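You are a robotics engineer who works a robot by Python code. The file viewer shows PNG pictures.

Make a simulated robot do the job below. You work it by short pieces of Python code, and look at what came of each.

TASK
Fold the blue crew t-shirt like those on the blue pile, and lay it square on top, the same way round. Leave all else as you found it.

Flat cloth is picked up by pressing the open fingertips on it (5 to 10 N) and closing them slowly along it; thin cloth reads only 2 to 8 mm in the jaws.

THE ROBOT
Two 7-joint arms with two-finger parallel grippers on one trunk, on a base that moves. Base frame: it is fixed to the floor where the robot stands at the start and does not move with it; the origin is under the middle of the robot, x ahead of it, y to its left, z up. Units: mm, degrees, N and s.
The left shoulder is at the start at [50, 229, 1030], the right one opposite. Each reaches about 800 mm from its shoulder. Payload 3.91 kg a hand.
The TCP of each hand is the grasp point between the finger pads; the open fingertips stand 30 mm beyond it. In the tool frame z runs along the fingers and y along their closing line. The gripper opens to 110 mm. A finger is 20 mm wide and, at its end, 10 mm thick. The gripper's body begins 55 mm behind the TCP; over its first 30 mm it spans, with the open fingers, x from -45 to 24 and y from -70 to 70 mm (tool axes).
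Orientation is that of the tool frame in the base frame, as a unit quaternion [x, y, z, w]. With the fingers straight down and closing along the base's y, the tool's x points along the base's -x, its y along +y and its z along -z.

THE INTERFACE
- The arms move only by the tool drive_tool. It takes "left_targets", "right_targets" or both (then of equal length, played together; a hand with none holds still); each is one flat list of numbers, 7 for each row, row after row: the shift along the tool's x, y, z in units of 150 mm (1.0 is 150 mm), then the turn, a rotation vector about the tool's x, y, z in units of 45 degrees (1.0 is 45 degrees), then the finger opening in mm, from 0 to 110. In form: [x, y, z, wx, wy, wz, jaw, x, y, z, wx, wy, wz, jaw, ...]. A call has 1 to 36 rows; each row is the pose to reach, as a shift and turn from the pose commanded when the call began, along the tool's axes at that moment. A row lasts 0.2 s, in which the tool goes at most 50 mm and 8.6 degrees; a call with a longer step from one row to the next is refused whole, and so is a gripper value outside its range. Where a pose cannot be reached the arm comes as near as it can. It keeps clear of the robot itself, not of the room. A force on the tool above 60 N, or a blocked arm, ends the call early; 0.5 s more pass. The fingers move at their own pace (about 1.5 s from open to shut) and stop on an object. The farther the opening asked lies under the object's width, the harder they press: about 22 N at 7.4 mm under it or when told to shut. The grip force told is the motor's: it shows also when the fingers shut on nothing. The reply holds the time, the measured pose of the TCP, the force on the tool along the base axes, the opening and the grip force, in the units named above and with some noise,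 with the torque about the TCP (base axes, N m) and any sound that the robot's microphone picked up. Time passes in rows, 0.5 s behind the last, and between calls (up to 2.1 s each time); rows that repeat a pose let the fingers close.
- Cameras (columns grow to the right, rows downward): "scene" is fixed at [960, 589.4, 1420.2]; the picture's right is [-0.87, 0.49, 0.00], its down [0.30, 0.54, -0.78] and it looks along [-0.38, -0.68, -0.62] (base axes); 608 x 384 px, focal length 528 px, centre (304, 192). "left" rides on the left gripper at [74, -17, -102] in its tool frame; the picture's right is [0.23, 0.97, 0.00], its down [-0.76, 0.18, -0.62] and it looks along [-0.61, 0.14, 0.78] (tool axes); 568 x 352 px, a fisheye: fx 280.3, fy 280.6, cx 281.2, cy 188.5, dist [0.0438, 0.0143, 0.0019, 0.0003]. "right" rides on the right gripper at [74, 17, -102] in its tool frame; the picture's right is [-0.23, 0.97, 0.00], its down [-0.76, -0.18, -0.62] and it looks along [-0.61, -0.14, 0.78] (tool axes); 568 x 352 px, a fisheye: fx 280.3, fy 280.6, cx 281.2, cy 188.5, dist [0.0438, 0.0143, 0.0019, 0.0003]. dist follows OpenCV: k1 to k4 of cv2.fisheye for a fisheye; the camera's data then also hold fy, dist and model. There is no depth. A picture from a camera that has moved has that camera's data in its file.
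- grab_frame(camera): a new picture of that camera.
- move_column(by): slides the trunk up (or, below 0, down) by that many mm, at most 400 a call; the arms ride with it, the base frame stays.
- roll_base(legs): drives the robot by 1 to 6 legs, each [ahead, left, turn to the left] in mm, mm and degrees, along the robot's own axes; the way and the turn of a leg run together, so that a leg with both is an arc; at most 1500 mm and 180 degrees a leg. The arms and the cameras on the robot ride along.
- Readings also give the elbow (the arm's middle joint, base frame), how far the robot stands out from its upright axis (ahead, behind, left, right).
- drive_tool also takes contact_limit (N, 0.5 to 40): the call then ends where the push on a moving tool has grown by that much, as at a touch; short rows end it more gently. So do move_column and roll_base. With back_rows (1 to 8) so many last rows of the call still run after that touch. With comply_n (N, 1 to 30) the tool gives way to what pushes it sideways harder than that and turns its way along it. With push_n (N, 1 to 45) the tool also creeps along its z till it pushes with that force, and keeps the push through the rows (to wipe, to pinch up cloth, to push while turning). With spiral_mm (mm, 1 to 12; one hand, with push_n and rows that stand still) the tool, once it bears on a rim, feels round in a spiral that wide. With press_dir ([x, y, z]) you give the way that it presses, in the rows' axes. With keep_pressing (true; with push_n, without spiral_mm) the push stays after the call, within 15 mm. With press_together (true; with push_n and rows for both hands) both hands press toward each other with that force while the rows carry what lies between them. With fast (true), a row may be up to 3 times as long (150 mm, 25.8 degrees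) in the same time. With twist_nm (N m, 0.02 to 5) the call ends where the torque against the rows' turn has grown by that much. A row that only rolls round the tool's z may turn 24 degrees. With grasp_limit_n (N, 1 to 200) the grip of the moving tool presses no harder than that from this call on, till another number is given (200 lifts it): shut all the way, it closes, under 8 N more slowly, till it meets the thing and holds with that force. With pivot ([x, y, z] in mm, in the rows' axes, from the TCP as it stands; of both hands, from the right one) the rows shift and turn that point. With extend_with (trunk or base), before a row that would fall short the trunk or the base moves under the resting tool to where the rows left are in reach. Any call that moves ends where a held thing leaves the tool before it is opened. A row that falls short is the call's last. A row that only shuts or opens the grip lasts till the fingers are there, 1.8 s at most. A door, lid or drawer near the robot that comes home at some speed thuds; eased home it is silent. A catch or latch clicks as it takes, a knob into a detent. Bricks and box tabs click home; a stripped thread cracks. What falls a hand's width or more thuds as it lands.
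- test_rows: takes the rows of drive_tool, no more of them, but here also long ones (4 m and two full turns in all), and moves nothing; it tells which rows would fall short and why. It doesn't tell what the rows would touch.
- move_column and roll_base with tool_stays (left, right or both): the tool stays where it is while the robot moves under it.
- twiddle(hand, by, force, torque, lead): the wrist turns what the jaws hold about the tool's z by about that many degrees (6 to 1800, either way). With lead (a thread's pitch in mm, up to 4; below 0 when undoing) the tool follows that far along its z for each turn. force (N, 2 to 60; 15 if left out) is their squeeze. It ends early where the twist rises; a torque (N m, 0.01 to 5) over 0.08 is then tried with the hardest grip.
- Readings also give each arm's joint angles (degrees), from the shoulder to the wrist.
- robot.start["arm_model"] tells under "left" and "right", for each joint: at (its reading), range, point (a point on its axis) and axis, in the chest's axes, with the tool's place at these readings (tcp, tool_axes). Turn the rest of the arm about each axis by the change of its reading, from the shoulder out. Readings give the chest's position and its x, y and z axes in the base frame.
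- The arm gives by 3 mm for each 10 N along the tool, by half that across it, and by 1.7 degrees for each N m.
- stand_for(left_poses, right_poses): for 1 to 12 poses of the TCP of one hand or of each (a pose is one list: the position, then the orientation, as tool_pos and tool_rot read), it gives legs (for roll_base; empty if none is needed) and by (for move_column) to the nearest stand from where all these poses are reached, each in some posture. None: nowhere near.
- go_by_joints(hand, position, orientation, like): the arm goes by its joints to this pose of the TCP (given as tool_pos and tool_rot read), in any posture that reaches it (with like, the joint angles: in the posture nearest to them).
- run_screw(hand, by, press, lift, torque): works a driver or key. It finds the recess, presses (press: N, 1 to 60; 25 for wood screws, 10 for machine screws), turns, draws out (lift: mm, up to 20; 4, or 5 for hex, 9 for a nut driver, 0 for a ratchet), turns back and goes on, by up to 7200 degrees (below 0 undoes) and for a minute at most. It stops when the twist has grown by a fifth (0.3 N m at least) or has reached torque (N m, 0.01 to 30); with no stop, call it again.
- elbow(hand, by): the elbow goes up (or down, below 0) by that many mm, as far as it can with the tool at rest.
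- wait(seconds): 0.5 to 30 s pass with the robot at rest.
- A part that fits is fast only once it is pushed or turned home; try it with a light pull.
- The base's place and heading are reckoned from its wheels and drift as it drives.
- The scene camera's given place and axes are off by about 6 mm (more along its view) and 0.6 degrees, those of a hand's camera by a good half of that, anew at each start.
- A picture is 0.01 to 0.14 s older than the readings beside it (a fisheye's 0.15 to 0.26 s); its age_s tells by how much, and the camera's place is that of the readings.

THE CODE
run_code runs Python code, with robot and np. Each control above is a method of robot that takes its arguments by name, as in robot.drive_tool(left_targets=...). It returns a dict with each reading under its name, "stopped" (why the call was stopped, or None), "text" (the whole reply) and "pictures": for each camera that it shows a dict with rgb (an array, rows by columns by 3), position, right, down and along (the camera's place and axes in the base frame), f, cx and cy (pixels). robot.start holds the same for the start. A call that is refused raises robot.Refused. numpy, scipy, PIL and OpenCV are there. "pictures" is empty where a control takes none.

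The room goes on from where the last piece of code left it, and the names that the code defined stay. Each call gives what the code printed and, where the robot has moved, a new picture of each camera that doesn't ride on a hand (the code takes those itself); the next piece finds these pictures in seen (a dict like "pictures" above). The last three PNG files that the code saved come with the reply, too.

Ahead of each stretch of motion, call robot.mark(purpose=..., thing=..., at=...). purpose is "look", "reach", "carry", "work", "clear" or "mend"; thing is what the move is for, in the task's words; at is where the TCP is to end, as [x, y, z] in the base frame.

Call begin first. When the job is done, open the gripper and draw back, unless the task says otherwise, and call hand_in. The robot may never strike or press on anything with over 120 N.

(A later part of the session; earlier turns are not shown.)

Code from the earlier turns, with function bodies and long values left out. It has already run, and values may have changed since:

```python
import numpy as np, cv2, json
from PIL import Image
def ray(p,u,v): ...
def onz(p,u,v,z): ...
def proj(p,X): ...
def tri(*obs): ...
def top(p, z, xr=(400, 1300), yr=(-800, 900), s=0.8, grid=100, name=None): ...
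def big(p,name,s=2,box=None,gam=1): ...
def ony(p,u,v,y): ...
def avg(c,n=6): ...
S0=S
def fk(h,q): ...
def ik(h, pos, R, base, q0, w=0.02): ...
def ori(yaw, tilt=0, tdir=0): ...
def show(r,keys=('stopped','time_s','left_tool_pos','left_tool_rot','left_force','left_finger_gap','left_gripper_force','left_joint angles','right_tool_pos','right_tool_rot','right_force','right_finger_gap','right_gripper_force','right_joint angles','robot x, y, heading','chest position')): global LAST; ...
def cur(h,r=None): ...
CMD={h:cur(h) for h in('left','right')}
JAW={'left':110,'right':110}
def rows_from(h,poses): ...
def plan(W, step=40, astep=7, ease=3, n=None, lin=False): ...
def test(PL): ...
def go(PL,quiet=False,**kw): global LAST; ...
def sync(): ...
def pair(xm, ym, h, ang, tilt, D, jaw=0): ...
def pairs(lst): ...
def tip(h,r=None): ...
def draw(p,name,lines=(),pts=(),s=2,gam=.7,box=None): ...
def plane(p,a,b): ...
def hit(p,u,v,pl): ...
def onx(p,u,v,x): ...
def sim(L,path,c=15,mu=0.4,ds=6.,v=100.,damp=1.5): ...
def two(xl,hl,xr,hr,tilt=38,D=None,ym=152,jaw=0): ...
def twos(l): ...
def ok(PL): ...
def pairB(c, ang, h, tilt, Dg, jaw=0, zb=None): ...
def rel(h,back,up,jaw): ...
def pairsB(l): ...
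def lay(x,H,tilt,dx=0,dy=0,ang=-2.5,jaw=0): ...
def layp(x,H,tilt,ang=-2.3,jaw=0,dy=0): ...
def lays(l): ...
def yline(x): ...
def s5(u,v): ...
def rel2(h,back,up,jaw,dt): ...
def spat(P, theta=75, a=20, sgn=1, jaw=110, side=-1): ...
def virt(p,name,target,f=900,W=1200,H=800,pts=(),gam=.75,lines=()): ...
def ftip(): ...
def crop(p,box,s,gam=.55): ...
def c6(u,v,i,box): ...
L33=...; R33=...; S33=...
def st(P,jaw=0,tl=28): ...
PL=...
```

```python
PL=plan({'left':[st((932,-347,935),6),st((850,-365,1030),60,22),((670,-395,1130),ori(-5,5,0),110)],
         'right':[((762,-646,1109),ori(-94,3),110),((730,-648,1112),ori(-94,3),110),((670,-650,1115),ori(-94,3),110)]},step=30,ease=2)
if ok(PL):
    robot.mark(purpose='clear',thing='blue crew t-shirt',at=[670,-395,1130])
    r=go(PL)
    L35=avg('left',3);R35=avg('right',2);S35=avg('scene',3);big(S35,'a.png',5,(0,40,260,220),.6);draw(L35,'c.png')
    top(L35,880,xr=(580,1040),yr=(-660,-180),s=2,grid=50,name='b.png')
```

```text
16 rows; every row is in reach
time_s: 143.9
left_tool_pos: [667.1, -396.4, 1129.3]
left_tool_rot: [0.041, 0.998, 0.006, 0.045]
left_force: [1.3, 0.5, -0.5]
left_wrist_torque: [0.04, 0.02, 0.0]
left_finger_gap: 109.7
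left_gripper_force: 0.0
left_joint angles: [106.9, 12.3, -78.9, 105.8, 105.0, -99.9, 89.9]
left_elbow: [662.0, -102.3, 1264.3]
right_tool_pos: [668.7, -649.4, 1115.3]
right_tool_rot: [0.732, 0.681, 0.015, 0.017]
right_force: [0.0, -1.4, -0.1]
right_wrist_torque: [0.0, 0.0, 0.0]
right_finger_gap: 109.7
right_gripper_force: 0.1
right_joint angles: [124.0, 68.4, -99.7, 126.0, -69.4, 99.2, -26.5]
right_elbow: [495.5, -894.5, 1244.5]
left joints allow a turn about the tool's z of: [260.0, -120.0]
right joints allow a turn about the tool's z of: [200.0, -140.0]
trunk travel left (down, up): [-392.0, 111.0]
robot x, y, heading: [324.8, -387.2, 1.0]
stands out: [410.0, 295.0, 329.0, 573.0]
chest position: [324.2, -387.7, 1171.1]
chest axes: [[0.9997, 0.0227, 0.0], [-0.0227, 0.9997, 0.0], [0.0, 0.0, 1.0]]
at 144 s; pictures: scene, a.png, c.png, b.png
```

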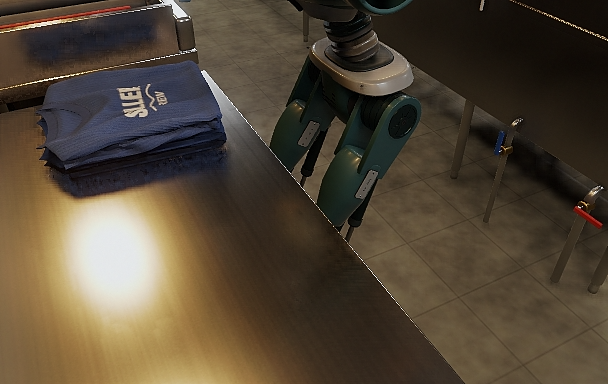

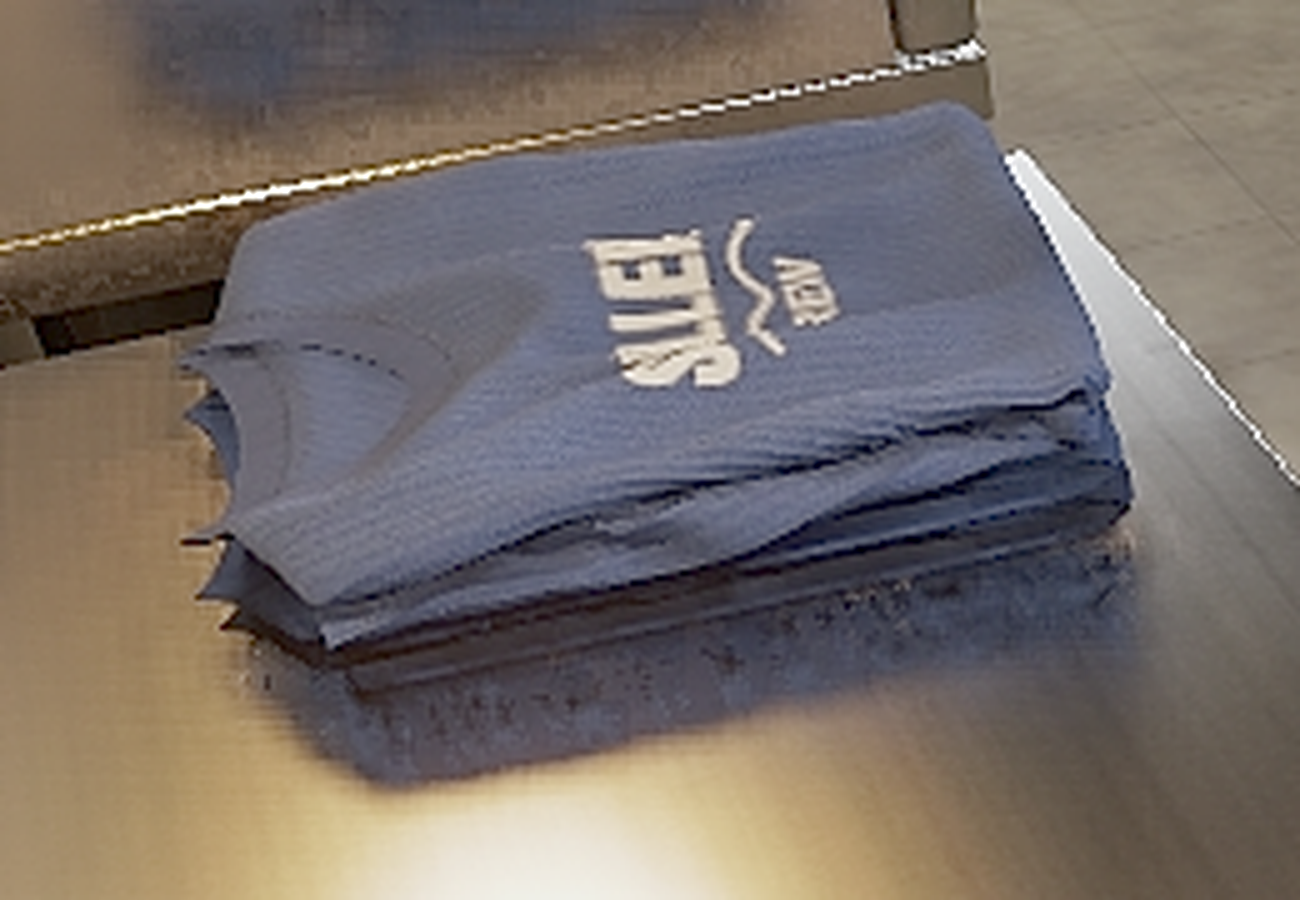

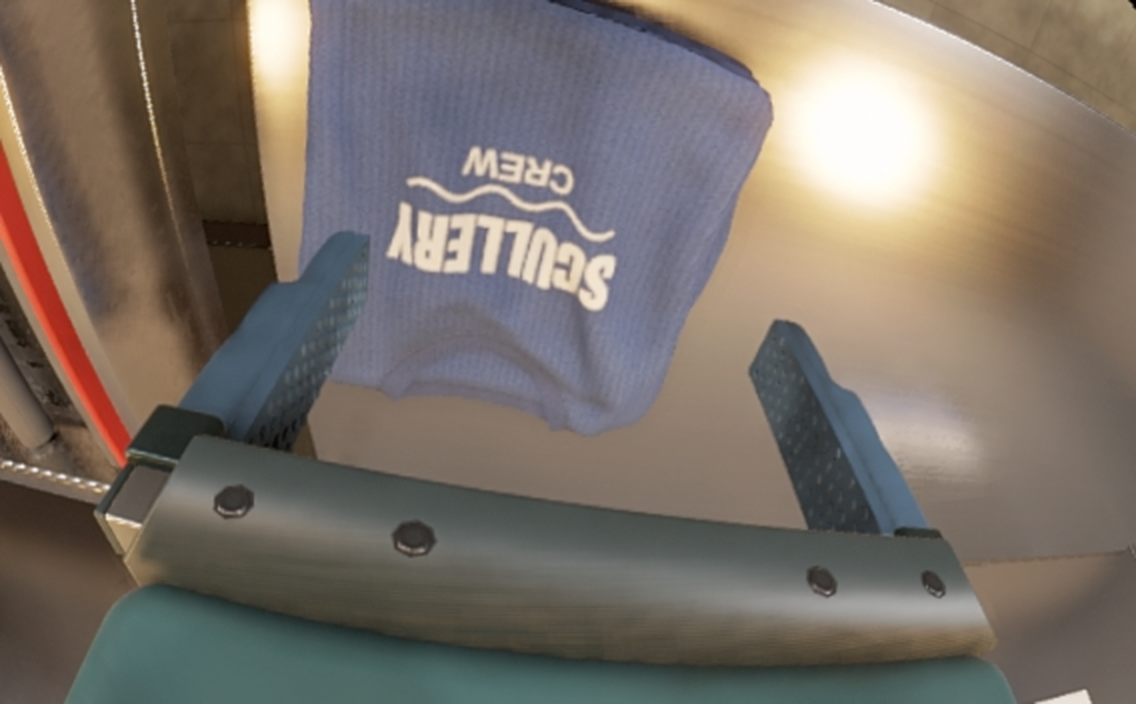

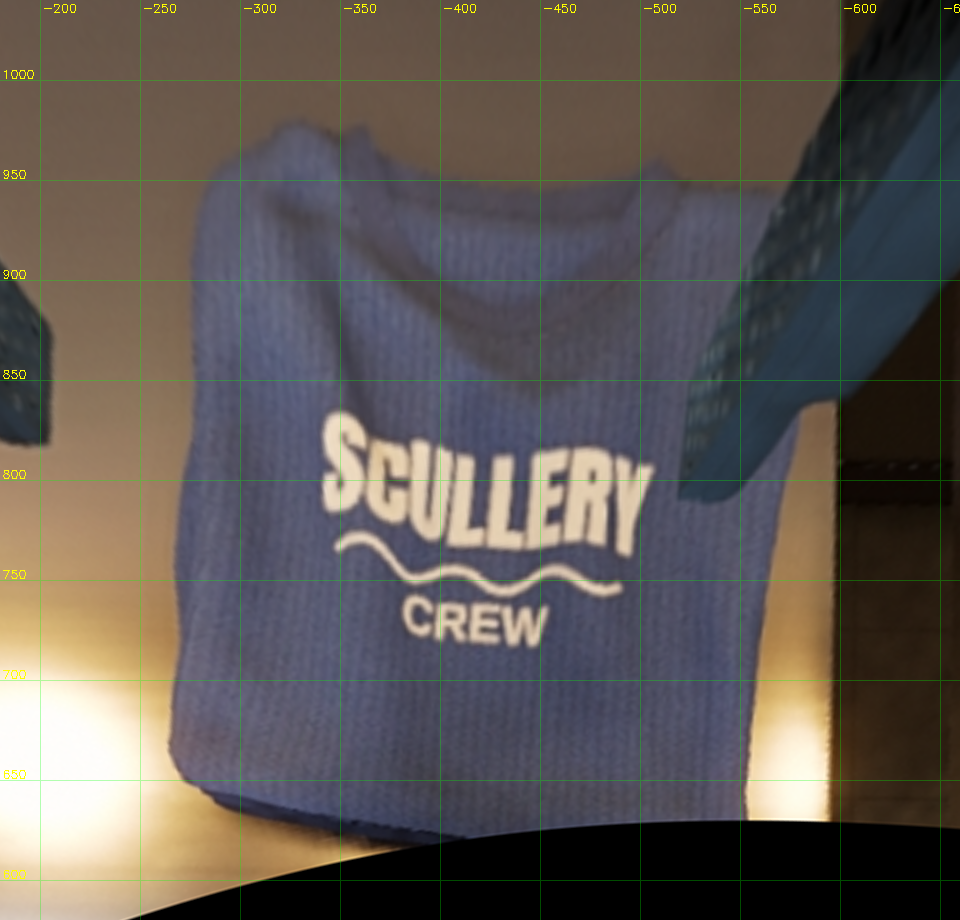

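```python
print('pile tips then',onz(S0,*s5(108,617),850).round(),onz(S0,*s5(173,437),850).round())
print('pile tips now',onz(S35,*s5(197,597),850).round(),onz(S35,*s5(183,417),850).round())
print('shirt tipL',tri((L35,552/2,429/2),(S35,*s5(183,541))),'tipR',tri((L35,393/2,400/2),(S35,*s5(180,360))))
print('shoulder',tri((L35,590/2,436/2),(S35,*s5(228,525))),'S',tri((L35,600/2,310/2),(S35,*s5(626,380))))
for uv in[(657,395),(700,290),(745,180),(772,110),(311,5),(303,230)]: print(uv,onz(L35,uv[0]/2,uv[1]/2,880).round())
Image.fromarray(np.vstack([crop(S0,(10,50,260,200),4),crop(S35,(10,50,260,200),4)])).save('a.png')
```

```text
pile tips then [1028. -370.  850.] [ 989. -495.  850.]
pile tips now [ 997. -368.  850.] [ 983. -510.  850.]
shirt tipL (array([ 991. , -361.5,  873.3]), [5.4, 5.4]) tipR (array([ 975. , -513.6,  870.5]), [3.0, 3.0])
shoulder (array([ 973.5, -328.7,  893.2]), [6.2, 6.2]) S (array([ 824.2, -349.2,  901.6]), [5.3, 5.3])
(657, 395) [ 917. -276.  880.]
(700, 290) [ 803. -273.  880.]
(745, 180) [ 710. -268.  880.]
(772, 110) [ 660. -266.  880.]
(311, 5) [ 634. -552.  880.]
(303, 230) [ 791. -570.  880.]
at 144 s; pictures: a.png
```

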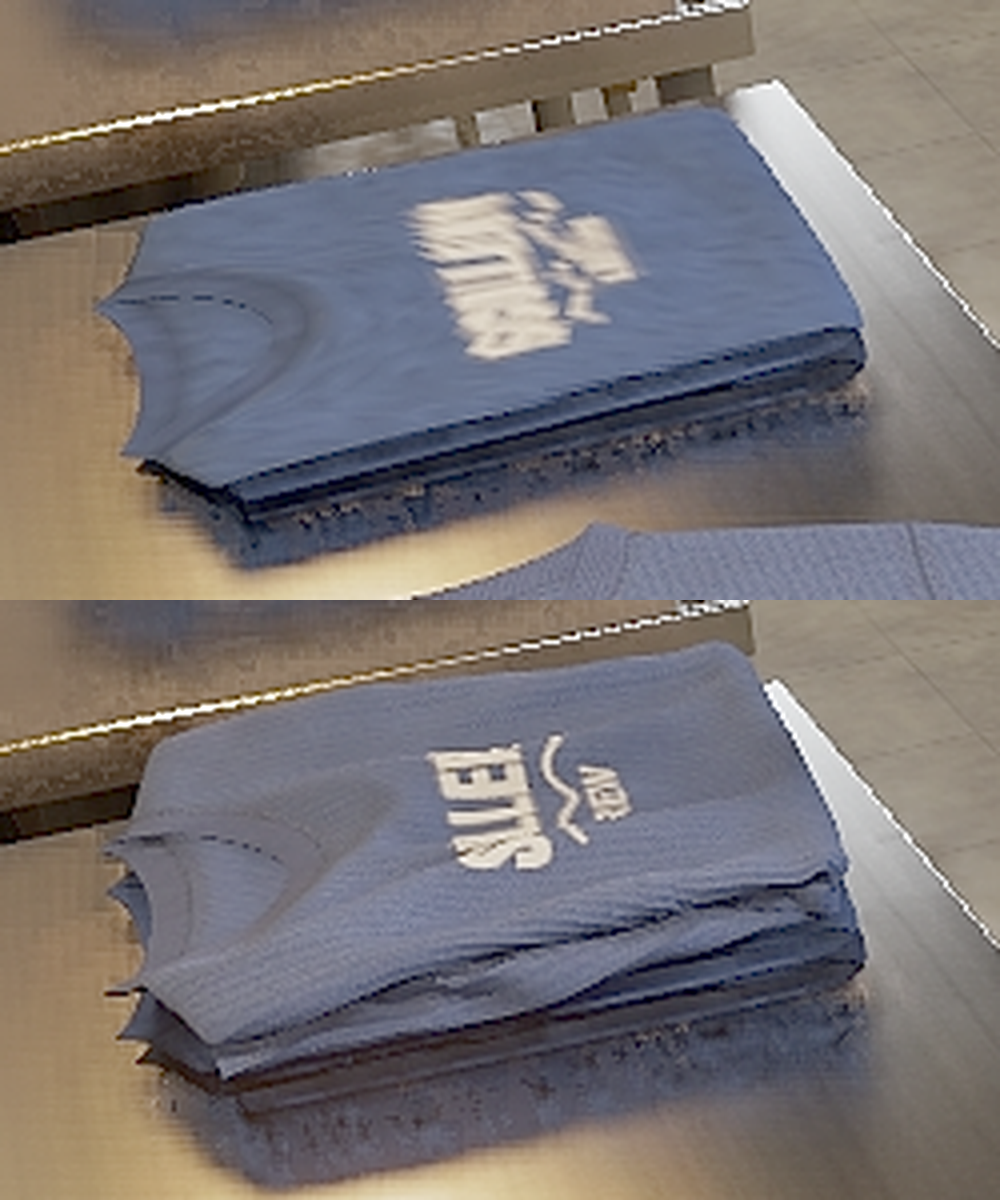

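Request:
hand_in()

```text
Handed in.
```

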